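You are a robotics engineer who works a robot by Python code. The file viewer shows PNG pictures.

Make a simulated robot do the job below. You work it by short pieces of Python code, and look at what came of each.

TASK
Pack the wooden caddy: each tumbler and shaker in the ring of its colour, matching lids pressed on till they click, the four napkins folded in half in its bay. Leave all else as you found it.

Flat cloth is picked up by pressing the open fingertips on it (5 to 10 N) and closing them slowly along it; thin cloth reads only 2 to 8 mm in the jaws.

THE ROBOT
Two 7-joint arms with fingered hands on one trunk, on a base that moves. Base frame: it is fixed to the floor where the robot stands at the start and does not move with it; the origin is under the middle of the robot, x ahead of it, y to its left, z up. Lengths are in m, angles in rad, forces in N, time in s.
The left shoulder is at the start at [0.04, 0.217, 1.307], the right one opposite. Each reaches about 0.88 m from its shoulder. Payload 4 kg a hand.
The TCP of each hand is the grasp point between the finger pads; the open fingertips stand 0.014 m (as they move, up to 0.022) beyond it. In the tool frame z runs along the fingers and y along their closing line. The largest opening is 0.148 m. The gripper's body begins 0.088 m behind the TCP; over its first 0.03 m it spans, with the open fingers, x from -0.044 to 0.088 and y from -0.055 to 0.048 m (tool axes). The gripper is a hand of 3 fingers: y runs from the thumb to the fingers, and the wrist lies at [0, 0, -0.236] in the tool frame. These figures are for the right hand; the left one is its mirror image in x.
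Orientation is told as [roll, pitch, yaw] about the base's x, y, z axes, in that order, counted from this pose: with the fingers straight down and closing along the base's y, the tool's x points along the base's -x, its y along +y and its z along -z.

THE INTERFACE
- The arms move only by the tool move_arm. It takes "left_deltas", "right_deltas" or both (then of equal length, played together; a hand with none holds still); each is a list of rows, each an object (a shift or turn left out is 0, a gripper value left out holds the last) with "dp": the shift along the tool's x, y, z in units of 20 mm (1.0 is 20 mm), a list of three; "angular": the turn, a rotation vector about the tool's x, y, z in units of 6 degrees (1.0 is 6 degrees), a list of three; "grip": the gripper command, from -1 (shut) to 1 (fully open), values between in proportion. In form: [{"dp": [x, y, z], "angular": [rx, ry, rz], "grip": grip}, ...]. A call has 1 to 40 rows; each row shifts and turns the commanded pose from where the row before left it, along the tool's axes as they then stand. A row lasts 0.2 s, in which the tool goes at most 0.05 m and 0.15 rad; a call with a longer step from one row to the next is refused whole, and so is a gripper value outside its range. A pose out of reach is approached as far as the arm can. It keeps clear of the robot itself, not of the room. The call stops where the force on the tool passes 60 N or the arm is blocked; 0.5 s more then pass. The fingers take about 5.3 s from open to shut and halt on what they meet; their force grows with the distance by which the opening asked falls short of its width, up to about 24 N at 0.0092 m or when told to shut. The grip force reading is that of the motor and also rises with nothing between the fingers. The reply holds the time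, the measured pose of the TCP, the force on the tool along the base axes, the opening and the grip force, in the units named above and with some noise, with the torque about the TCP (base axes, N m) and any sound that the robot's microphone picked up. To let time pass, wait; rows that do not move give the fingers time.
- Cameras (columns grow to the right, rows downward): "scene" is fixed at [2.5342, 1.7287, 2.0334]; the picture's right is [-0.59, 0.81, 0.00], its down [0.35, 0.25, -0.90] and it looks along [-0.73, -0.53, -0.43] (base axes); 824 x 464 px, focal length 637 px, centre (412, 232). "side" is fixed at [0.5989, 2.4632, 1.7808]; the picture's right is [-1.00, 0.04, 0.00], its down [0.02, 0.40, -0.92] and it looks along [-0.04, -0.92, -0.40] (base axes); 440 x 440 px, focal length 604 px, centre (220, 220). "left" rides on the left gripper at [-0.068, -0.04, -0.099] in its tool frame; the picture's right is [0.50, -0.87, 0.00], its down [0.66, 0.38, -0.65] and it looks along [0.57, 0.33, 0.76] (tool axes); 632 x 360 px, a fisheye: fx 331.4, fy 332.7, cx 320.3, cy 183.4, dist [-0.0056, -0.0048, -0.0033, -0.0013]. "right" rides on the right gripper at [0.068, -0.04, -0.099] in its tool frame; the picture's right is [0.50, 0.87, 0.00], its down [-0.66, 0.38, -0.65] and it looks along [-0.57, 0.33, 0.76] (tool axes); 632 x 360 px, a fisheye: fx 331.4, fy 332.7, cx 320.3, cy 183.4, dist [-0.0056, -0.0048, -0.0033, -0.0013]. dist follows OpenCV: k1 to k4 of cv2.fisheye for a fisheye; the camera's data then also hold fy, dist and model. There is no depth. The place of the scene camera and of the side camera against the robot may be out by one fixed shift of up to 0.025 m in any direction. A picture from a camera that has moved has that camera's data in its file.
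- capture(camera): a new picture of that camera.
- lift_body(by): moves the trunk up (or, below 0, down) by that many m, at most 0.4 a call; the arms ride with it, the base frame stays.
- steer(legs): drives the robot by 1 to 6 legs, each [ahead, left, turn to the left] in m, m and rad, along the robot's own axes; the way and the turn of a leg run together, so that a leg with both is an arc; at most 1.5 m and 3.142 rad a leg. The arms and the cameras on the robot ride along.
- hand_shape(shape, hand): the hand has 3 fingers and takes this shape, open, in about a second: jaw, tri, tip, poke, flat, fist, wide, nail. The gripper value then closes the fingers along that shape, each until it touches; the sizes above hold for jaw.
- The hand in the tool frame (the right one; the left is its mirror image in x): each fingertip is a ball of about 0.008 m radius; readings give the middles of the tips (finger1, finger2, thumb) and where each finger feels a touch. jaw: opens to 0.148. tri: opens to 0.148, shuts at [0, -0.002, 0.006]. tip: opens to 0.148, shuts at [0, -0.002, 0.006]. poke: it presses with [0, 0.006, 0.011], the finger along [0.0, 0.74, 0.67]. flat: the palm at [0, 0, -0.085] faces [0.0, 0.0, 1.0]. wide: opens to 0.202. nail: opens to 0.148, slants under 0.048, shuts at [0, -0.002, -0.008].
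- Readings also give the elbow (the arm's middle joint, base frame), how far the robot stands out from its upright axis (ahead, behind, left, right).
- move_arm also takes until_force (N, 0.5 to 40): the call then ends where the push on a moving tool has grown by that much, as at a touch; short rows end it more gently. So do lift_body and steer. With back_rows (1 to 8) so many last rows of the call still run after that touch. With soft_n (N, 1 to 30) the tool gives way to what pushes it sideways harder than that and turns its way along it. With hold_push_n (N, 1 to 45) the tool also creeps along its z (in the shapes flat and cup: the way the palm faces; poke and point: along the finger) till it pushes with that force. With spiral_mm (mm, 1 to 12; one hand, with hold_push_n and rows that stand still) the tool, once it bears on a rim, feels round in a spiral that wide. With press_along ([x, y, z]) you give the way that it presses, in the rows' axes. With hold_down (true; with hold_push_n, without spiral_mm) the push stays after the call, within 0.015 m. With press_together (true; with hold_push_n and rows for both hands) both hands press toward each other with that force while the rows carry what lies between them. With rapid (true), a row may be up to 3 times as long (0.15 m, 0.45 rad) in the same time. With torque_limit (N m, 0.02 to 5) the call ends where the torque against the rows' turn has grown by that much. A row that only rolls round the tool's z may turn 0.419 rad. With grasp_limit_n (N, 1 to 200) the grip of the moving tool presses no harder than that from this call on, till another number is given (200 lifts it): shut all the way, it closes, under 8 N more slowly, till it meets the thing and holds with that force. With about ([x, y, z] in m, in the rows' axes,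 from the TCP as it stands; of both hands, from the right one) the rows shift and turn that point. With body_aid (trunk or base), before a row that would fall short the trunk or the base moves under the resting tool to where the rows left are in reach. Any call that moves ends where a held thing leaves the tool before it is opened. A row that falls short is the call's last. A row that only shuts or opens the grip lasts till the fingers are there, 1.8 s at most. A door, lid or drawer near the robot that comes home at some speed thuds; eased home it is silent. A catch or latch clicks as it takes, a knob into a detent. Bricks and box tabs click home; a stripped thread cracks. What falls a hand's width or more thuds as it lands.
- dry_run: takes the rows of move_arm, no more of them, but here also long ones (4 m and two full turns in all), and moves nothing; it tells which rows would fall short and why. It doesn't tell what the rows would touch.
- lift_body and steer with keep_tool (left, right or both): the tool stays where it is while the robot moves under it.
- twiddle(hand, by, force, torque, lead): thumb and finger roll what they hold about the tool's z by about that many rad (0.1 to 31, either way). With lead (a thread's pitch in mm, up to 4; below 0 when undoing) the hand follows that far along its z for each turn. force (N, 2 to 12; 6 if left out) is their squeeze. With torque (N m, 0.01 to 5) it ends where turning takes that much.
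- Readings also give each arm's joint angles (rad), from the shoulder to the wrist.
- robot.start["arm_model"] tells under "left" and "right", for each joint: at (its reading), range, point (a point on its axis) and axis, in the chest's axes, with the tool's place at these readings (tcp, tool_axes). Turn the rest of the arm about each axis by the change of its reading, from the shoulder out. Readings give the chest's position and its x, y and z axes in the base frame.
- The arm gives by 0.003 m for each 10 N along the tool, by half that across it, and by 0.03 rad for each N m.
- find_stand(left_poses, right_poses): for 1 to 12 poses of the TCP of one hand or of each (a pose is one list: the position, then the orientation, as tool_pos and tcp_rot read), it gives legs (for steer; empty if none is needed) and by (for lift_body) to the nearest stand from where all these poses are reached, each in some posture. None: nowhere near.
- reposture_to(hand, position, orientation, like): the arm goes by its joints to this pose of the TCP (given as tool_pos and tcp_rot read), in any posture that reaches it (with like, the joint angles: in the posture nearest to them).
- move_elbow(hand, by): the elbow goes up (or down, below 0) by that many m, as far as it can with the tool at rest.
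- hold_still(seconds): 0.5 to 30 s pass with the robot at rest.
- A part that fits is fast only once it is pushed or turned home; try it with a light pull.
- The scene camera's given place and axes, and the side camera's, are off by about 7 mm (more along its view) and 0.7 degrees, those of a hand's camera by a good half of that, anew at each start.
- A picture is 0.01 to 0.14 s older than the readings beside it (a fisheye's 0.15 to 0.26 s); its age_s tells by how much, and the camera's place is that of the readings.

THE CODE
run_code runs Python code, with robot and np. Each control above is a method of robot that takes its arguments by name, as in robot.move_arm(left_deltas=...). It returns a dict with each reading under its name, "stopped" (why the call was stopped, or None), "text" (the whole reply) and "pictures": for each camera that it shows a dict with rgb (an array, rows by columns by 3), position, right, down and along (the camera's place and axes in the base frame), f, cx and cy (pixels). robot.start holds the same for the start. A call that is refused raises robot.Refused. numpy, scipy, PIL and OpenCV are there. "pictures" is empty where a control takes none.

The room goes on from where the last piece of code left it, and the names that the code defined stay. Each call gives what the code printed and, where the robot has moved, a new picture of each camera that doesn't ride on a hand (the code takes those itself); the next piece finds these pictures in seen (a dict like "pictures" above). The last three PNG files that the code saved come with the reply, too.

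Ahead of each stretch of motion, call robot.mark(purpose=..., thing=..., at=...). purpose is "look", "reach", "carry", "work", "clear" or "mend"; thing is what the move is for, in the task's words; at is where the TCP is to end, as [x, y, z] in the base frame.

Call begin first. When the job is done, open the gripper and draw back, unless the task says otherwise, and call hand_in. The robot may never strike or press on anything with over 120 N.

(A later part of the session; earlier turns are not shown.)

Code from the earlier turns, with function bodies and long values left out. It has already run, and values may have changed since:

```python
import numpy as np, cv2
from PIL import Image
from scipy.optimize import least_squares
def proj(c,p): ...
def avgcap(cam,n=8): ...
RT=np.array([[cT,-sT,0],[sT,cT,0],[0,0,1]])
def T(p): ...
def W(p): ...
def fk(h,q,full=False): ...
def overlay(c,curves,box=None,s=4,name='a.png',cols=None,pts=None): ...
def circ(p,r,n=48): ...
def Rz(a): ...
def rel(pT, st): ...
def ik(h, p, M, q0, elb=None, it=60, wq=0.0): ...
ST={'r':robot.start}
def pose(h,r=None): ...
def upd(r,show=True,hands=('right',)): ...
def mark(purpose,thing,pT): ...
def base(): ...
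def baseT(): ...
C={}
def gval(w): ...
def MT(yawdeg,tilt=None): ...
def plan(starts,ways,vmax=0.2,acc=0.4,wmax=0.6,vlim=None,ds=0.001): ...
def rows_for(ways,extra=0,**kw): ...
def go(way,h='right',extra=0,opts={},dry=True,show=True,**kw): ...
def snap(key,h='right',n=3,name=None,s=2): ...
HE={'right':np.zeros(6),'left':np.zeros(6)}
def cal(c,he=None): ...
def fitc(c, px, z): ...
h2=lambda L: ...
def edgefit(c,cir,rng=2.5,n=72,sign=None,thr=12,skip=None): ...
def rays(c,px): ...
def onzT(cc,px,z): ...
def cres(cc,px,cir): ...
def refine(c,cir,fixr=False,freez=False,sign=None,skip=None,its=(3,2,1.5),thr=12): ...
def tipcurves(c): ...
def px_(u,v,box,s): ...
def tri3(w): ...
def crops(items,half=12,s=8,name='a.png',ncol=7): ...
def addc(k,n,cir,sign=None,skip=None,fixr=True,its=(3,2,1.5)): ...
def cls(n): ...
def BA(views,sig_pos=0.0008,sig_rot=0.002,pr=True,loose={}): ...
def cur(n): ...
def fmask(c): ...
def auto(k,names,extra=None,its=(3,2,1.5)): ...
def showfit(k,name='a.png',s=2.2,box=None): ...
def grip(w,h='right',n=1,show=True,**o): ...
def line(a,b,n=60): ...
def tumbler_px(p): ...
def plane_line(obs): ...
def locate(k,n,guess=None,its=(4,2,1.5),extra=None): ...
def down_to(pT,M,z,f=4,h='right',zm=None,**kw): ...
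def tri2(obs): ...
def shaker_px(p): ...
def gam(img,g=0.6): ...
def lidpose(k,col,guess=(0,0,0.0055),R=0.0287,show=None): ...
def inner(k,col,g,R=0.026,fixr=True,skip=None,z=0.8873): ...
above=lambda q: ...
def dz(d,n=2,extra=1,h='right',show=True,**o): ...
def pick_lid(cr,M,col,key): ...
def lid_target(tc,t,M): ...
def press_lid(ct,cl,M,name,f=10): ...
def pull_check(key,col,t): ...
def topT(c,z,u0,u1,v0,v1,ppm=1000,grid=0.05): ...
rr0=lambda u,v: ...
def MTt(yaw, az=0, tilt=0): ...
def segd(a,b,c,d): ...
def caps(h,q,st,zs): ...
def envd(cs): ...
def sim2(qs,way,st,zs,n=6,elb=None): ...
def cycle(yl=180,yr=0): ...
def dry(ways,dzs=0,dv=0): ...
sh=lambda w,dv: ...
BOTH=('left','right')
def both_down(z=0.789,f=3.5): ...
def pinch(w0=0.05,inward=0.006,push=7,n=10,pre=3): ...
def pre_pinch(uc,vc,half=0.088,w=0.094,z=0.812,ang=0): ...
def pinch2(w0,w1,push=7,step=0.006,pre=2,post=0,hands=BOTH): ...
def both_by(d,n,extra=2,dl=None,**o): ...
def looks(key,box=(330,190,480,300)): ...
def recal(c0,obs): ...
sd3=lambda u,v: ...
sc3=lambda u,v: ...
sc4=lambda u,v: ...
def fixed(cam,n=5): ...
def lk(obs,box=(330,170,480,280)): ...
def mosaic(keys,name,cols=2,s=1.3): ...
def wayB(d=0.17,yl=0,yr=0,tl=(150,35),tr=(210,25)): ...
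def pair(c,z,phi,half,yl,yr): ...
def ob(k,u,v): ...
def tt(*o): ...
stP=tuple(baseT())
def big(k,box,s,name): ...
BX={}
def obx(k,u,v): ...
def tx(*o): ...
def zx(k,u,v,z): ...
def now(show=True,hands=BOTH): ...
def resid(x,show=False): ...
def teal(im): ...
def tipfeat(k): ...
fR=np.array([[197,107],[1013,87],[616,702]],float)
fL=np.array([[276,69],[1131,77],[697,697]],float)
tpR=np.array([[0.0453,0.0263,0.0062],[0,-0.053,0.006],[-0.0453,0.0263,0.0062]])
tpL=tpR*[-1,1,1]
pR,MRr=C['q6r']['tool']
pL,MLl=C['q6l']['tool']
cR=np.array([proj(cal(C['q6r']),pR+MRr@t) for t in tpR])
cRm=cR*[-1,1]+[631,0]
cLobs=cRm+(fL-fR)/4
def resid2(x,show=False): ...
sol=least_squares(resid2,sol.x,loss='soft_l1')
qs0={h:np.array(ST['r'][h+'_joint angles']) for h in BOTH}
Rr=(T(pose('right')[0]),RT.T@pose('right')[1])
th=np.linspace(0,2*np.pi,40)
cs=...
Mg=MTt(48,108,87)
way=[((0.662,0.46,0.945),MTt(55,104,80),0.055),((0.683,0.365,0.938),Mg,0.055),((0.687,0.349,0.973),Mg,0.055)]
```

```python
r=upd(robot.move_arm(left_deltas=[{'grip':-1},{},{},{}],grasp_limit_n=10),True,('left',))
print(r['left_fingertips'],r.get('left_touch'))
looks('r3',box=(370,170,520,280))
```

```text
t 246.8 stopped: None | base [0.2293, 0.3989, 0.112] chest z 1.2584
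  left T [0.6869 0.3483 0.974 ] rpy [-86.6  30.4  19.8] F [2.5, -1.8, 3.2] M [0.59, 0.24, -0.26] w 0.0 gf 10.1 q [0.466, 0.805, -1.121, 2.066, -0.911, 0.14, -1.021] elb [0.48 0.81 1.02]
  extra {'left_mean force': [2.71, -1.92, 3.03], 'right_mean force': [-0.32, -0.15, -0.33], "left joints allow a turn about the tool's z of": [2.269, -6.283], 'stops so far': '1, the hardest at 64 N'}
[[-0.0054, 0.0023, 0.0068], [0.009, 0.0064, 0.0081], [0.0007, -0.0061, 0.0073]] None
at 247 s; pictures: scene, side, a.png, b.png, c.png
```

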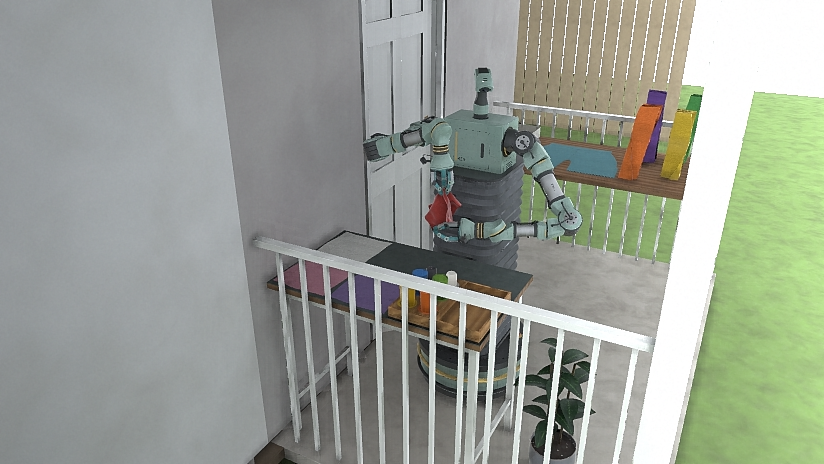

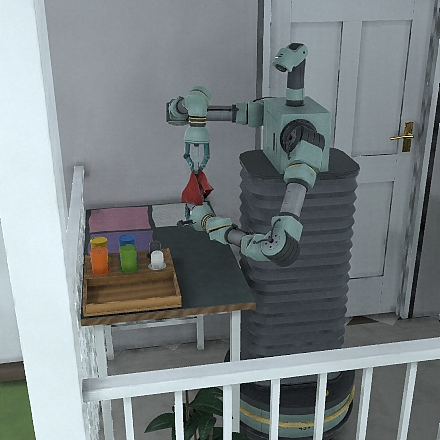

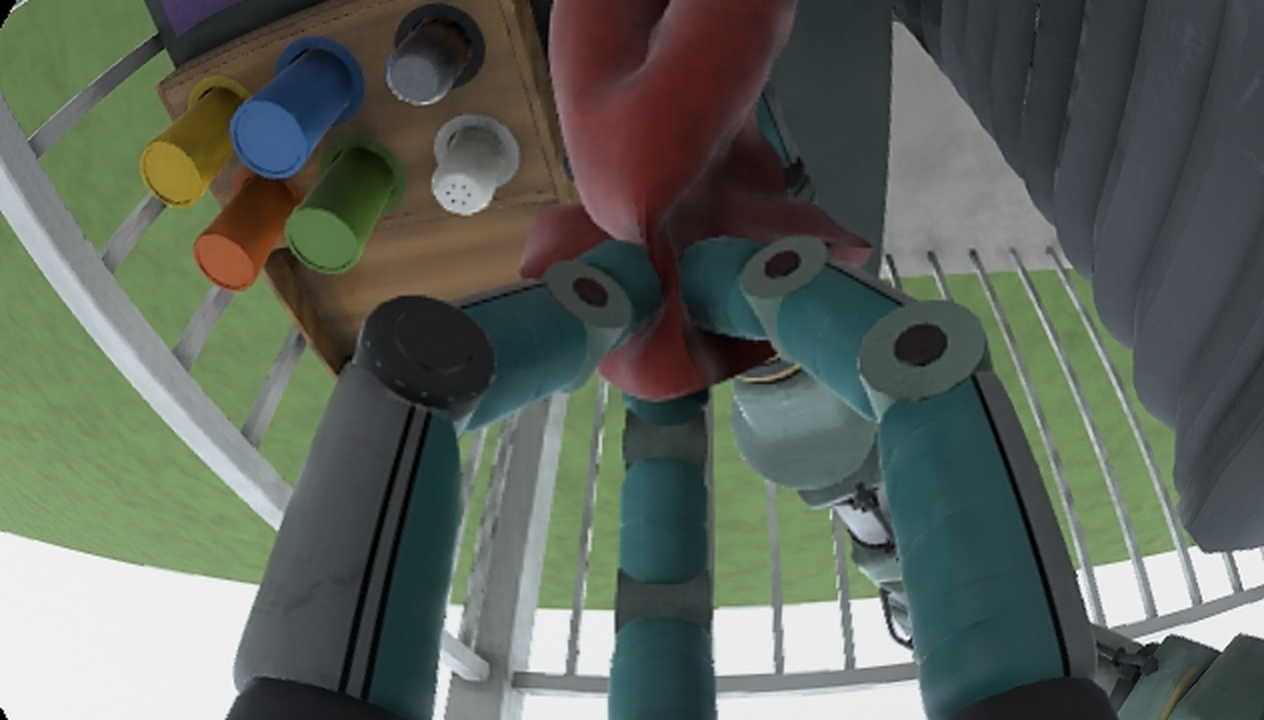

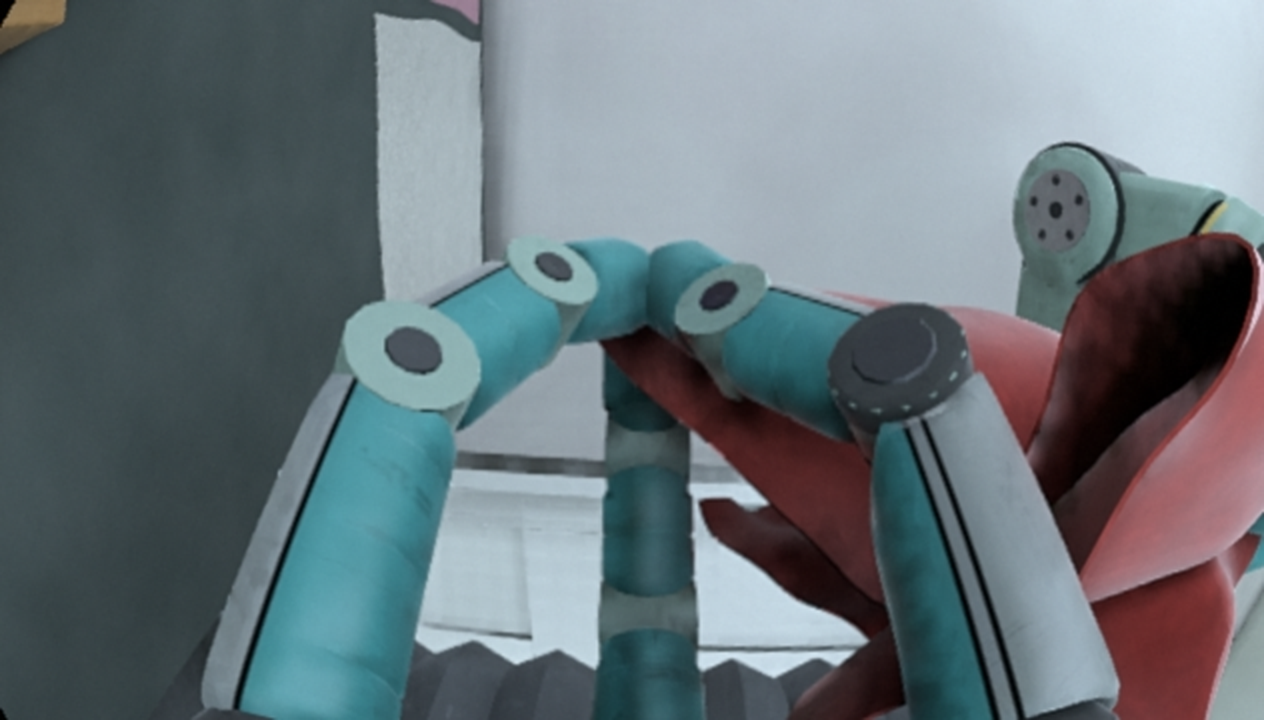

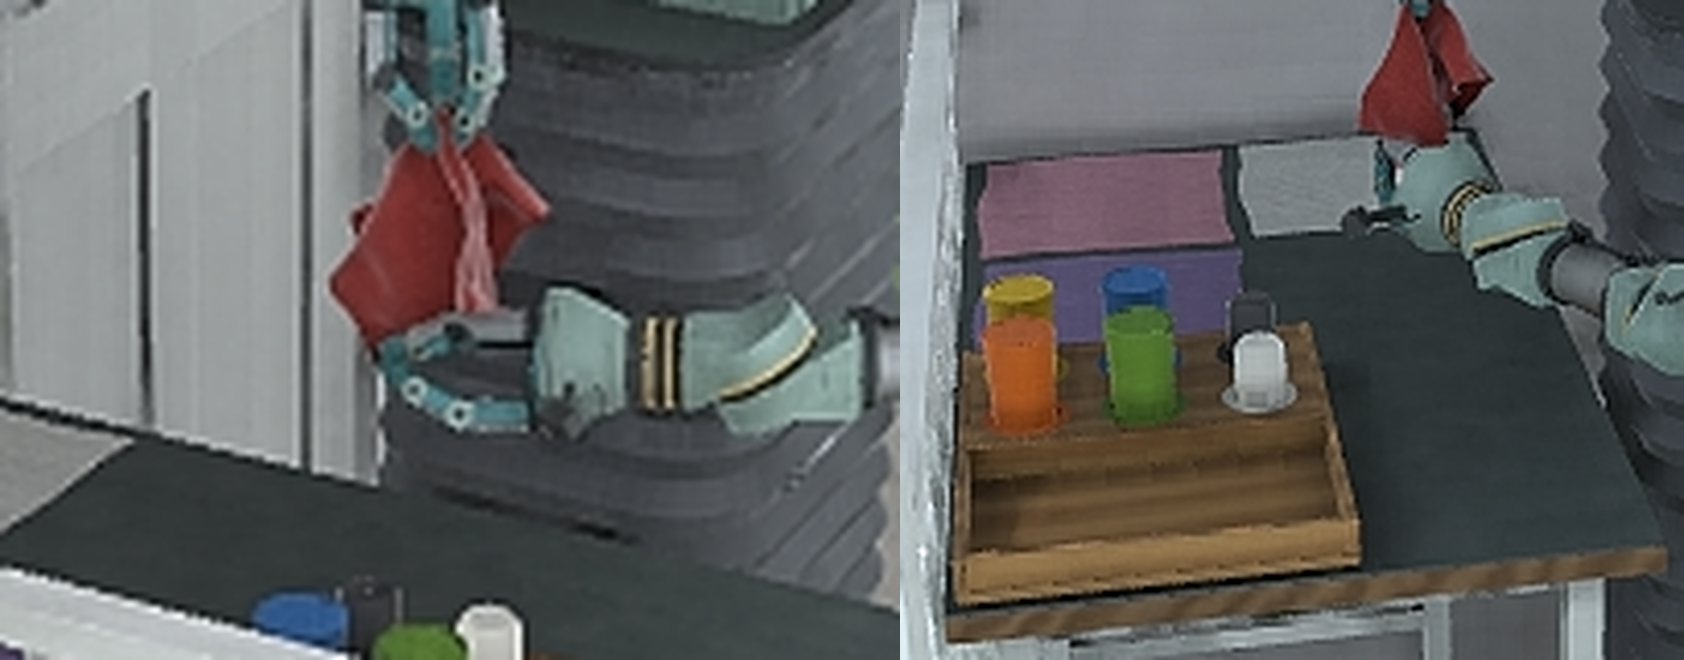

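```python
qs0={h:np.array(ST['r'][h+'_joint angles']) for h in BOTH}
wy=[('a',{'left':((0.68,0.41,1.04),MTt(48,108,55)),'right':((0.66,0.315,1.13),MTt(60,-100,22))}),
    ('b',{'left':((0.68,0.42,1.14),MTt(48,115,15)),'right':((0.665,0.295,1.07),MTt(70,-95,45))})]
sim2(qs0,wy,stP,1.2584)
ways={h:[w[1][h] for w in wy] for h in BOTH}
print(dry(ways)[:200])
mark('mend','red napkin: hand it over to hang from its corner',(0.68,0.42,1.14))
go(ways,vmax=0.12,wmax=0.5,extra=1)
looks('r4',box=(370,150,520,260))
```

```text
a arms 0.067 fing-fing
    left  [ 1.97  0.8  -2.48  2.39 -0.12 -0.3  -0.86] err 0.000 mg 0.09(j3) elb [0.59 0.82 1.34] 0.127 fing-cup
    right [ 1.3   0.43 -0.87  2.21  2.44 -2.3  -0.12] err 0.000 mg 0.31(j4) elb [0.65 0.   1.18] 0.177 up-wall
b arms 0.007 fing-fing
    left  [ 2.66  0.18 -2.56  2.19 -0.61  0.5  -0.05] err 0.110 mg 0.01(j3) elb [0.52 0.62 1.57] 0.202 fing-cup
    right [ 0.68  0.4  -0.34  2.27  2.27 -2.28 -0.72] err 0.000 mg 0.25(j4) elb [0.55 0.   1.01] 0.165 up-wall
every row is in reach
left fingertips at the last pose, as now bent (base frame): [[0.615, 0.519, 1.132], [0.604, 0.508, 1.132], [0.618, 0.509, 1.135]]
right fingertips at the last pose, as now bent (
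rows 15
t 250.7 stopped: None | base [0.2293, 0.3989, 0.112] chest z 1.2584
  left T [0.6789 0.4202 1.1402] rpy [-14.    5.6  47.2] F [0.7, -0.5, 0.0] M [0.06, 0.07, 0.0] w 0.0 gf 10.1 q [2.48, 0.426, -2.32, 2.224, 2.306, -0.812, -2.302] elb [0.57 0.7  1.52]
  right T [0.6649 0.2943 1.0705] rpy [ 14.6 -43.   64. ] F [1.2, -3.3, -1.3] M [0.64, 0.17, 0.16] w 0.0 gf 10.0 q [0.67, 0.398, -0.33, 2.302, 2.279, -2.3, -0.674] elb [0.55 0.   1.01]
  extra {"left joints allow a turn about the tool's z of": [2.094, -5.585], "right joints allow a turn about the tool's z of": [4.014, -2.618], 'stops so far': '1, the hardest at 64 N'}
at 252 s; pictures: scene, side, a.png, b.png, c.png
```

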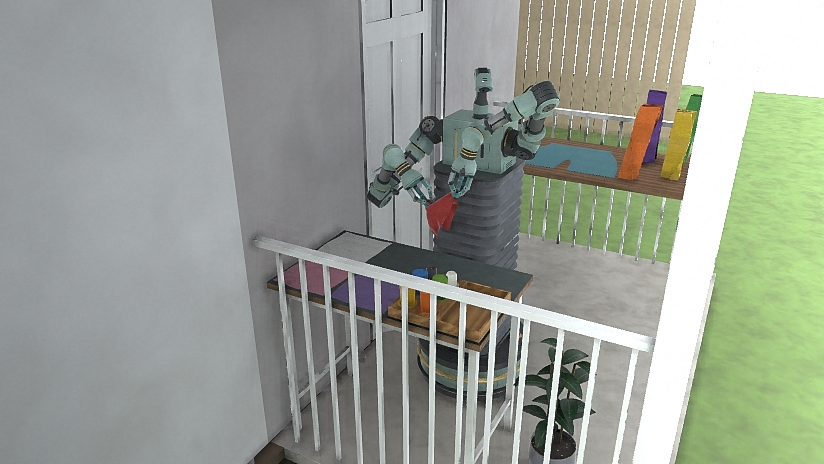

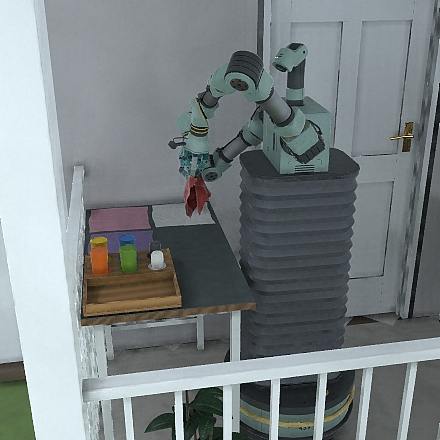

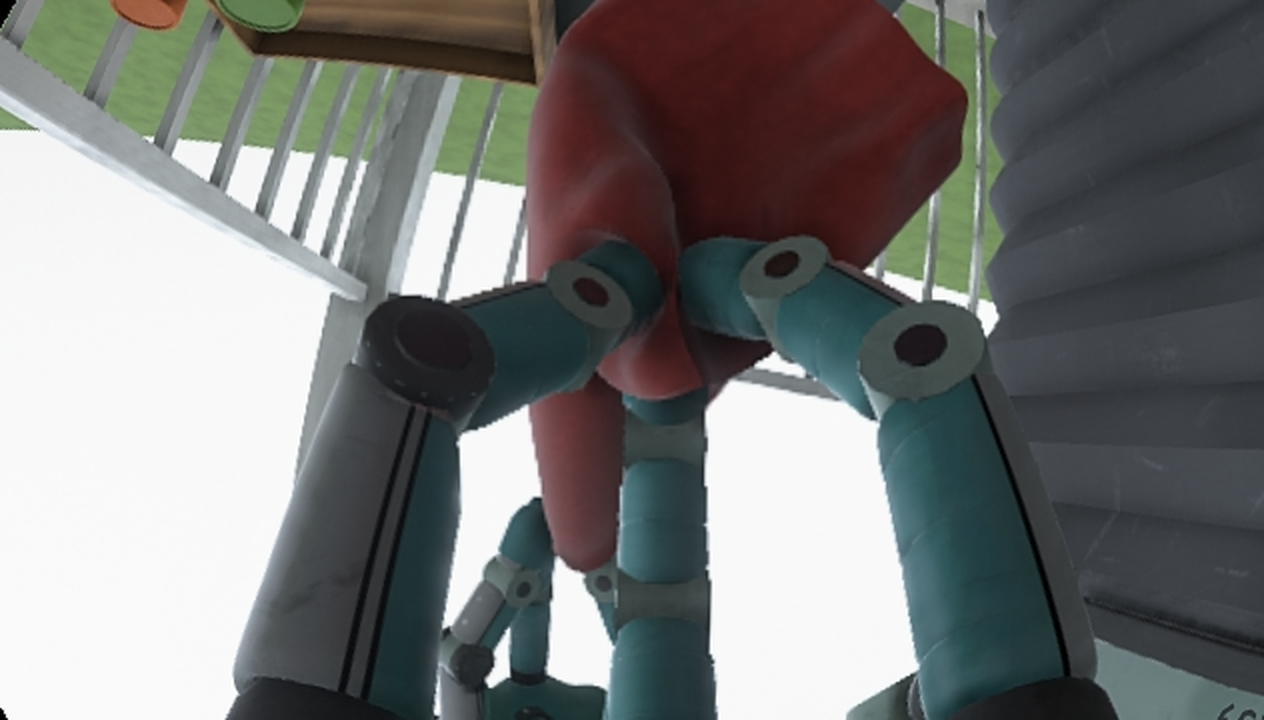

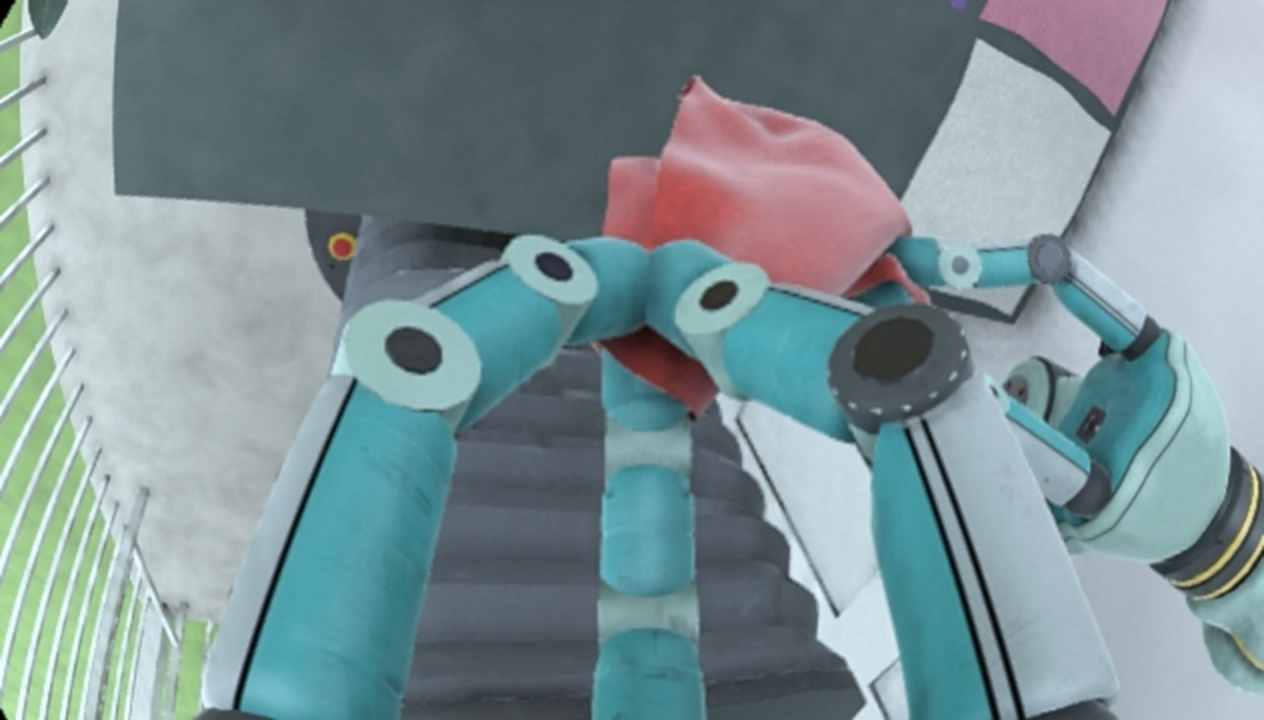

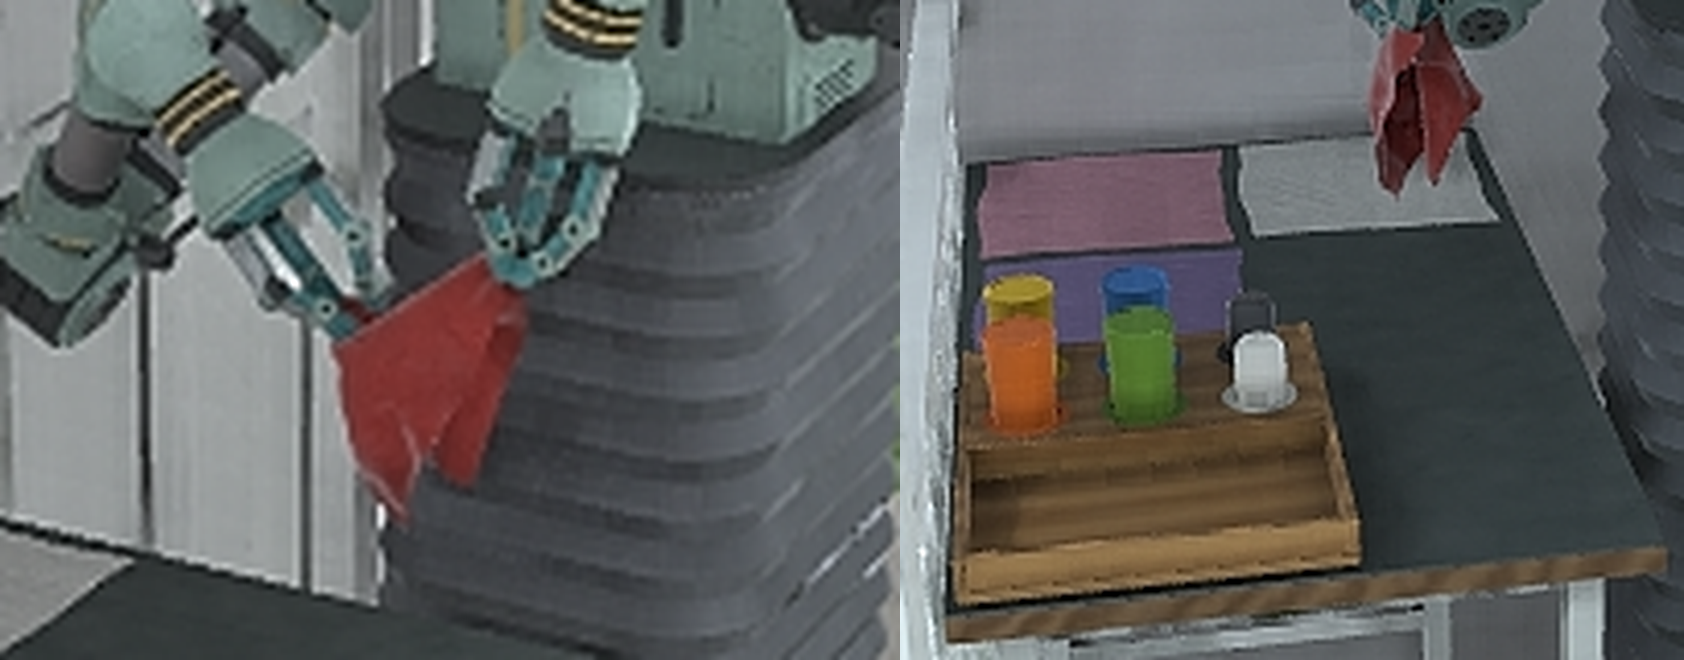

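```python
mark('mend','red napkin: let go of the fold and come to the next corner',(0.665,0.235,0.99))
grip(0.05,'right',show=False)
go([((0.665,0.25,1.07),MTt(68,-95,50)),((0.665,0.235,0.99),MTt(60,-95,60))],vmax=0.12,extra=5)
looks('r5',box=(370,170,520,280))
```

```text
rows 13
t 256.4 stopped: None | base [0.2293, 0.3989, 0.112] chest z 1.2584
  right T [0.6653 0.2353 0.9899] rpy [ 36.5 -51.6  42. ] F [1.8, -3.6, -1.7] M [0.57, 0.19, 0.25] w 0.052 gf 0.1 q [0.25, 0.318, 0.08, 2.121, 2.311, -2.283, -1.093] elb [0.43 0.02 0.93]
  extra {'left_mean force': [0.51, -0.14, 0.15], 'right_mean force': [1.78, -3.53, -1.77], "right joints allow a turn about the tool's z of": [4.712, -2.269], 'stops so far': '1, the hardest at 64 N'}
at 261 s; pictures: scene, side, a.png, b.png, c.png
```

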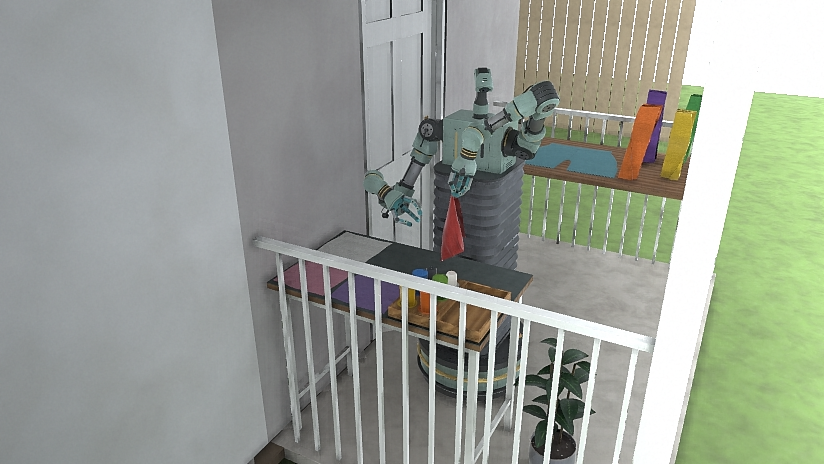

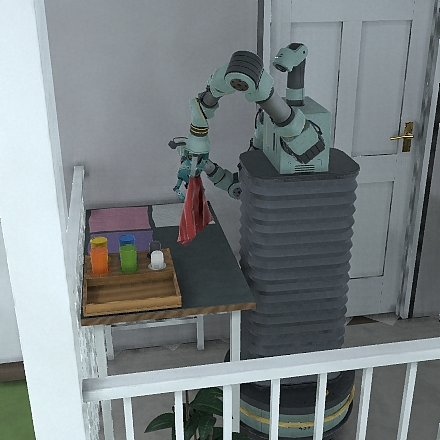

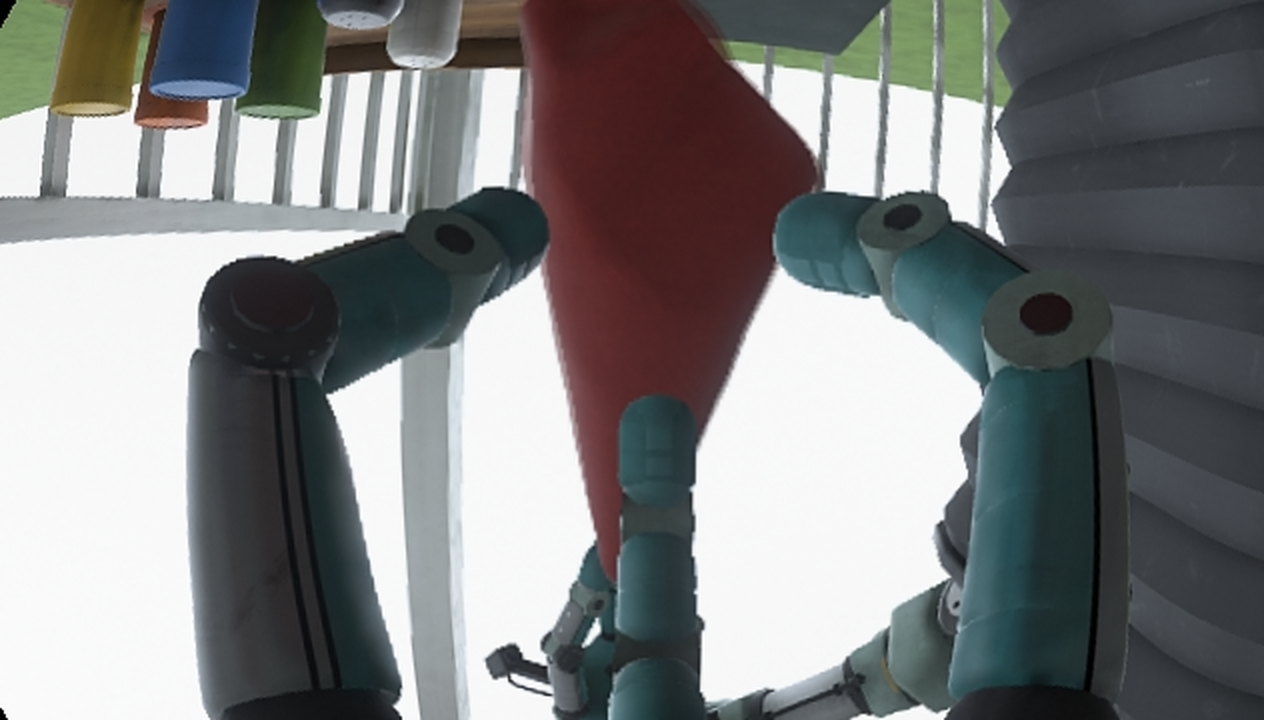

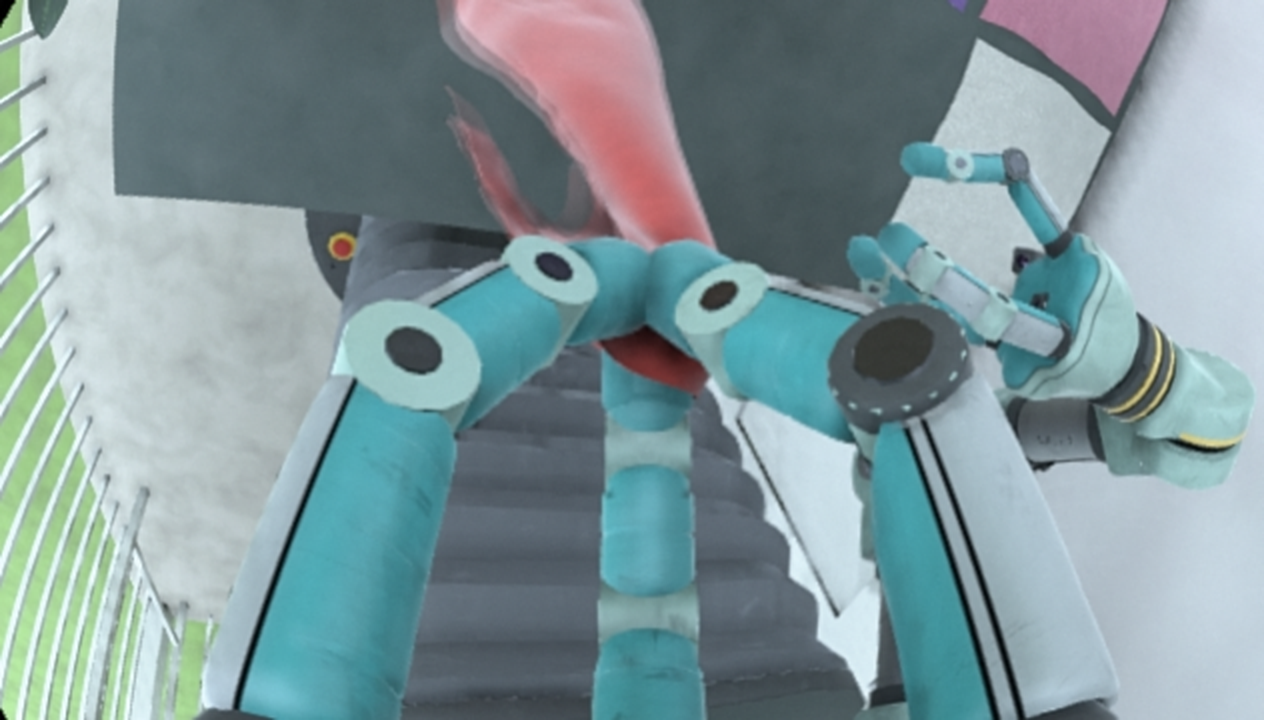

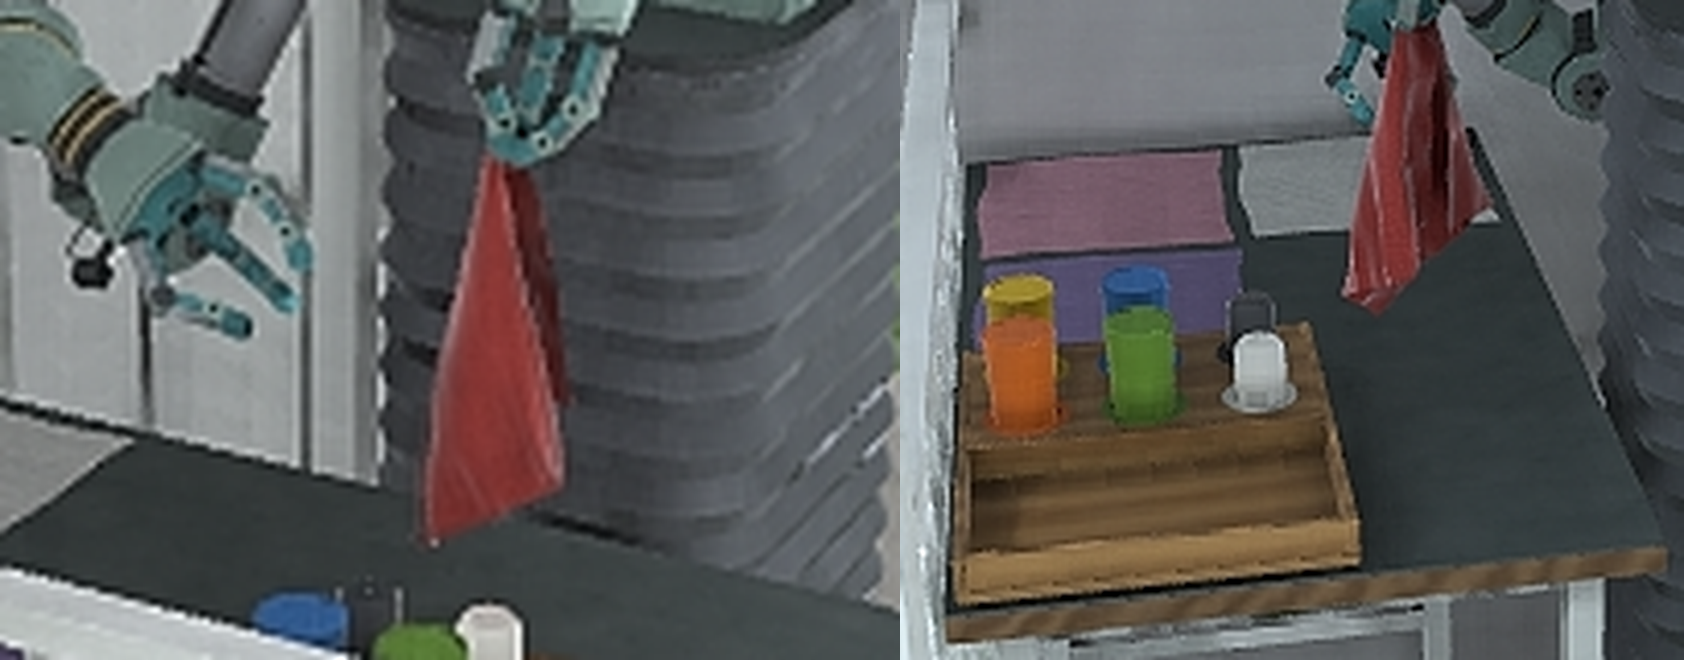

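```python
snap('r6l','left',n=4); snap('r6r',n=4); C['r6s']=avgcap('scene',10); C['r6d']=avgcap('side',10)
big('r6s',(425,188,485,268),12,'x.png'); big('r6d',(165,170,225,250),12,'y.png')
Image.fromarray(np.hstack([np.array(Image.open('x.png')),np.array(Image.open('y.png'))])).save('c.png')
big('r6l',(190,0,400,210),5,'b.png'); big('r6r',(220,0,440,320),3,'a.png')
```

```text
at 261 s; pictures: c.png, b.png, a.png
```

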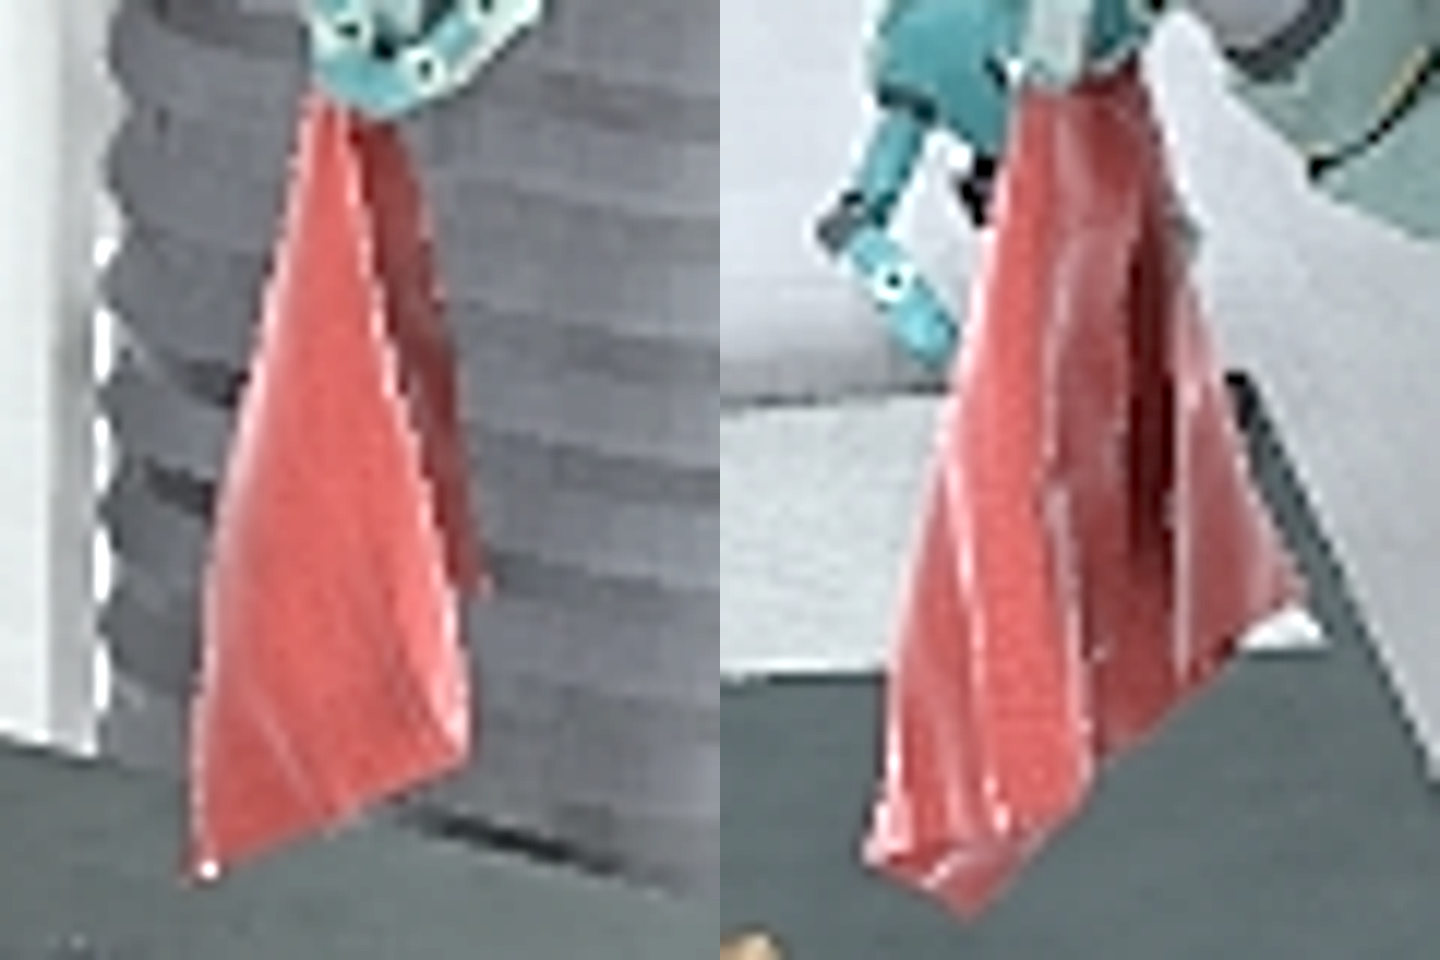

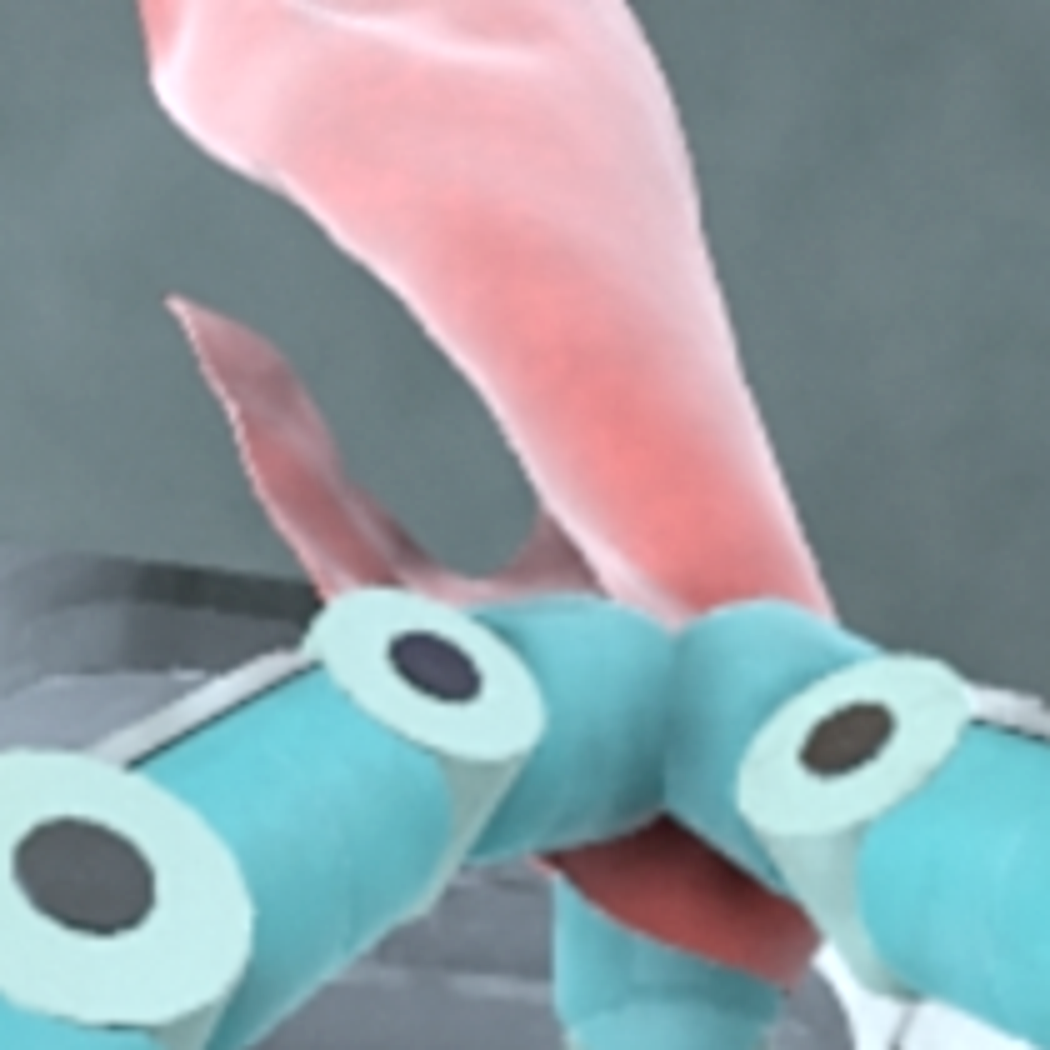

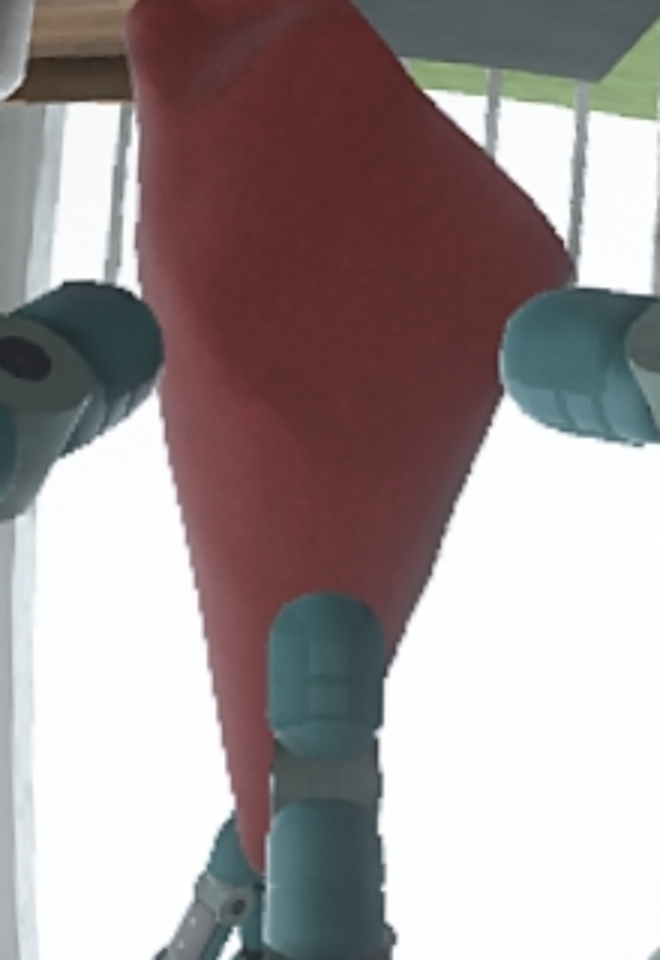

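```python
BX['r6d']=((165-60,170,225,250),12)
print('Kn',tx(('r6l',168,298),('r6s',490,590),('r6d',1185,680)))
print('Kf',tx(('r6l',155,80),('r6s',465,760),('r6d',1088,790)),tx(('r6s',465,760),('r6d',1088,790)))
print('Kd',tx(('r6s',190,880),('r6d',970,915)),tx(('r6s',190,880),('r6d',870,855)))
print('near lobe',tx(('r6r',572,268),('r6d',1305,600)),tx(('r6r',572,268),('r6l',470,595)))
print('Kn lower edge',zx('r6l',270,345,0.92),zx('r6l',345,485,0.92))
ql=np.array(ST['r']['left_joint angles']); zs=ST['r']['chest position'][2]
def ikT(h,pT,M,st,zs,q0,elb=None):
    q,e1,e2,pts=ik(h,rel(pT,st)-[0,0,zs],Rz(-st[2])@M,q0,elb=elb,it=200); return q,e1+0.1*e2
def fkT(h,q,st,zs):
    t,R=fk(h,q); return Rz(st[2])@t+[st[0],st[1],zs],Rz(st[2])@R
print(fkT('left',ql,stP,zs)[0])
for el in (0.1,0.18,0.25):
    qt,e=ikT('left',(0.69,0.42,1.18),MTt(200,120,12),stP,zs,[1.9,0.45,-1.65,2.1,-1.9,1.6,2.4],elb=el)
    print('target',np.round(qt,2),round(e,4))
    for s in np.linspace(0,1,9):
        p,R=fkT('left',ql+(qt-ql)*s,stP,zs); print('   ',np.round(p,3),np.round(R[:,2],2))
```

```text
Kn ([0.652, 0.455, 0.946], 2.1)
Kf ([0.685, 0.462, 0.909], 2.2) ([0.685, 0.463, 0.909], 2.2)
Kd ([0.707, 0.376, 0.841], 0.7) ([0.74, 0.391, 0.866], 0.6)
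near lobe ([0.605, 0.386, 0.938], 0.4) ([0.602, 0.383, 0.94], 2.9)
Kn lower edge [0.638, 0.43, 0.92] [0.611, 0.409, 0.92]
[0.6715 0.4234 1.1408]
target [ 1.87  0.56 -1.41  2.07 -1.89  1.87  2.91] 0.0
    [0.671 0.423 1.141] [ 0.12 -0.23 -0.97]
    [0.713 0.333 1.187] [ 0.29 -0.56 -0.78]
    [0.692 0.257 1.254] [ 0.2  -0.84 -0.5 ]
    [0.625 0.224 1.306] [-0.09 -0.95 -0.3 ]
    [0.552 0.24  1.316] [-0.41 -0.87 -0.28]
    [0.514 0.284 1.282] [-0.58 -0.68 -0.45]
    [0.534 0.334 1.229] [-0.52 -0.48 -0.71]
    [0.602 0.378 1.188] [-0.25 -0.32 -0.92]
    [0.69 0.42 1.18] [ 0.1  -0.18 -0.98]
target [ 2.18  0.55 -1.81  2.07 -1.58  1.45  2.97] 0.0
    [0.671 0.423 1.141] [ 0.12 -0.23 -0.97]
    [0.722 0.357 1.181] [ 0.32 -0.49 -0.81]
    [0.724 0.293 1.236] [ 0.32 -0.74 -0.59]
    [0.682 0.253 1.281] [ 0.13 -0.9  -0.43]
    [0.624 0.246 1.294] [-0.13 -0.91 -0.39]
    [0.58  0.272 1.272] [-0.33 -0.8  -0.51]
    [0.575 0.317 1.23 ] [-0.36 -0.6  -0.71]
    [0.617 0.369 1.192] [-0.19 -0.39 -0.9 ]
    [0.69 0.42 1.18] [ 0.1  -0.18 -0.98]
target [ 2.44  0.45 -2.17  2.07 -1.26  1.1   2.91] 0.0
    [0.671 0.423 1.141] [ 0.12 -0.23 -0.97]
    [0.727 0.377 1.175] [ 0.34 -0.42 -0.84]
    [0.745 0.327 1.22 ] [ 0.4  -0.62 -0.67]
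    [0.726 0.287 1.256] [ 0.31 -0.78 -0.54]
    [0.685 0.268 1.27 ] [ 0.12 -0.86 -0.5 ]
    [0.644 0.276 1.257] [-0.06 -0.81 -0.58]
    [0.626 0.31  1.226] [-0.15 -0.66 -0.74]
    [0.642 0.362 1.194] [-0.09 -0.43 -0.9 ]
    [0.69 0.42 1.18] [ 0.1  -0.18 -0.98]
at 261 s; pictures: none, as the robot has not moved
```

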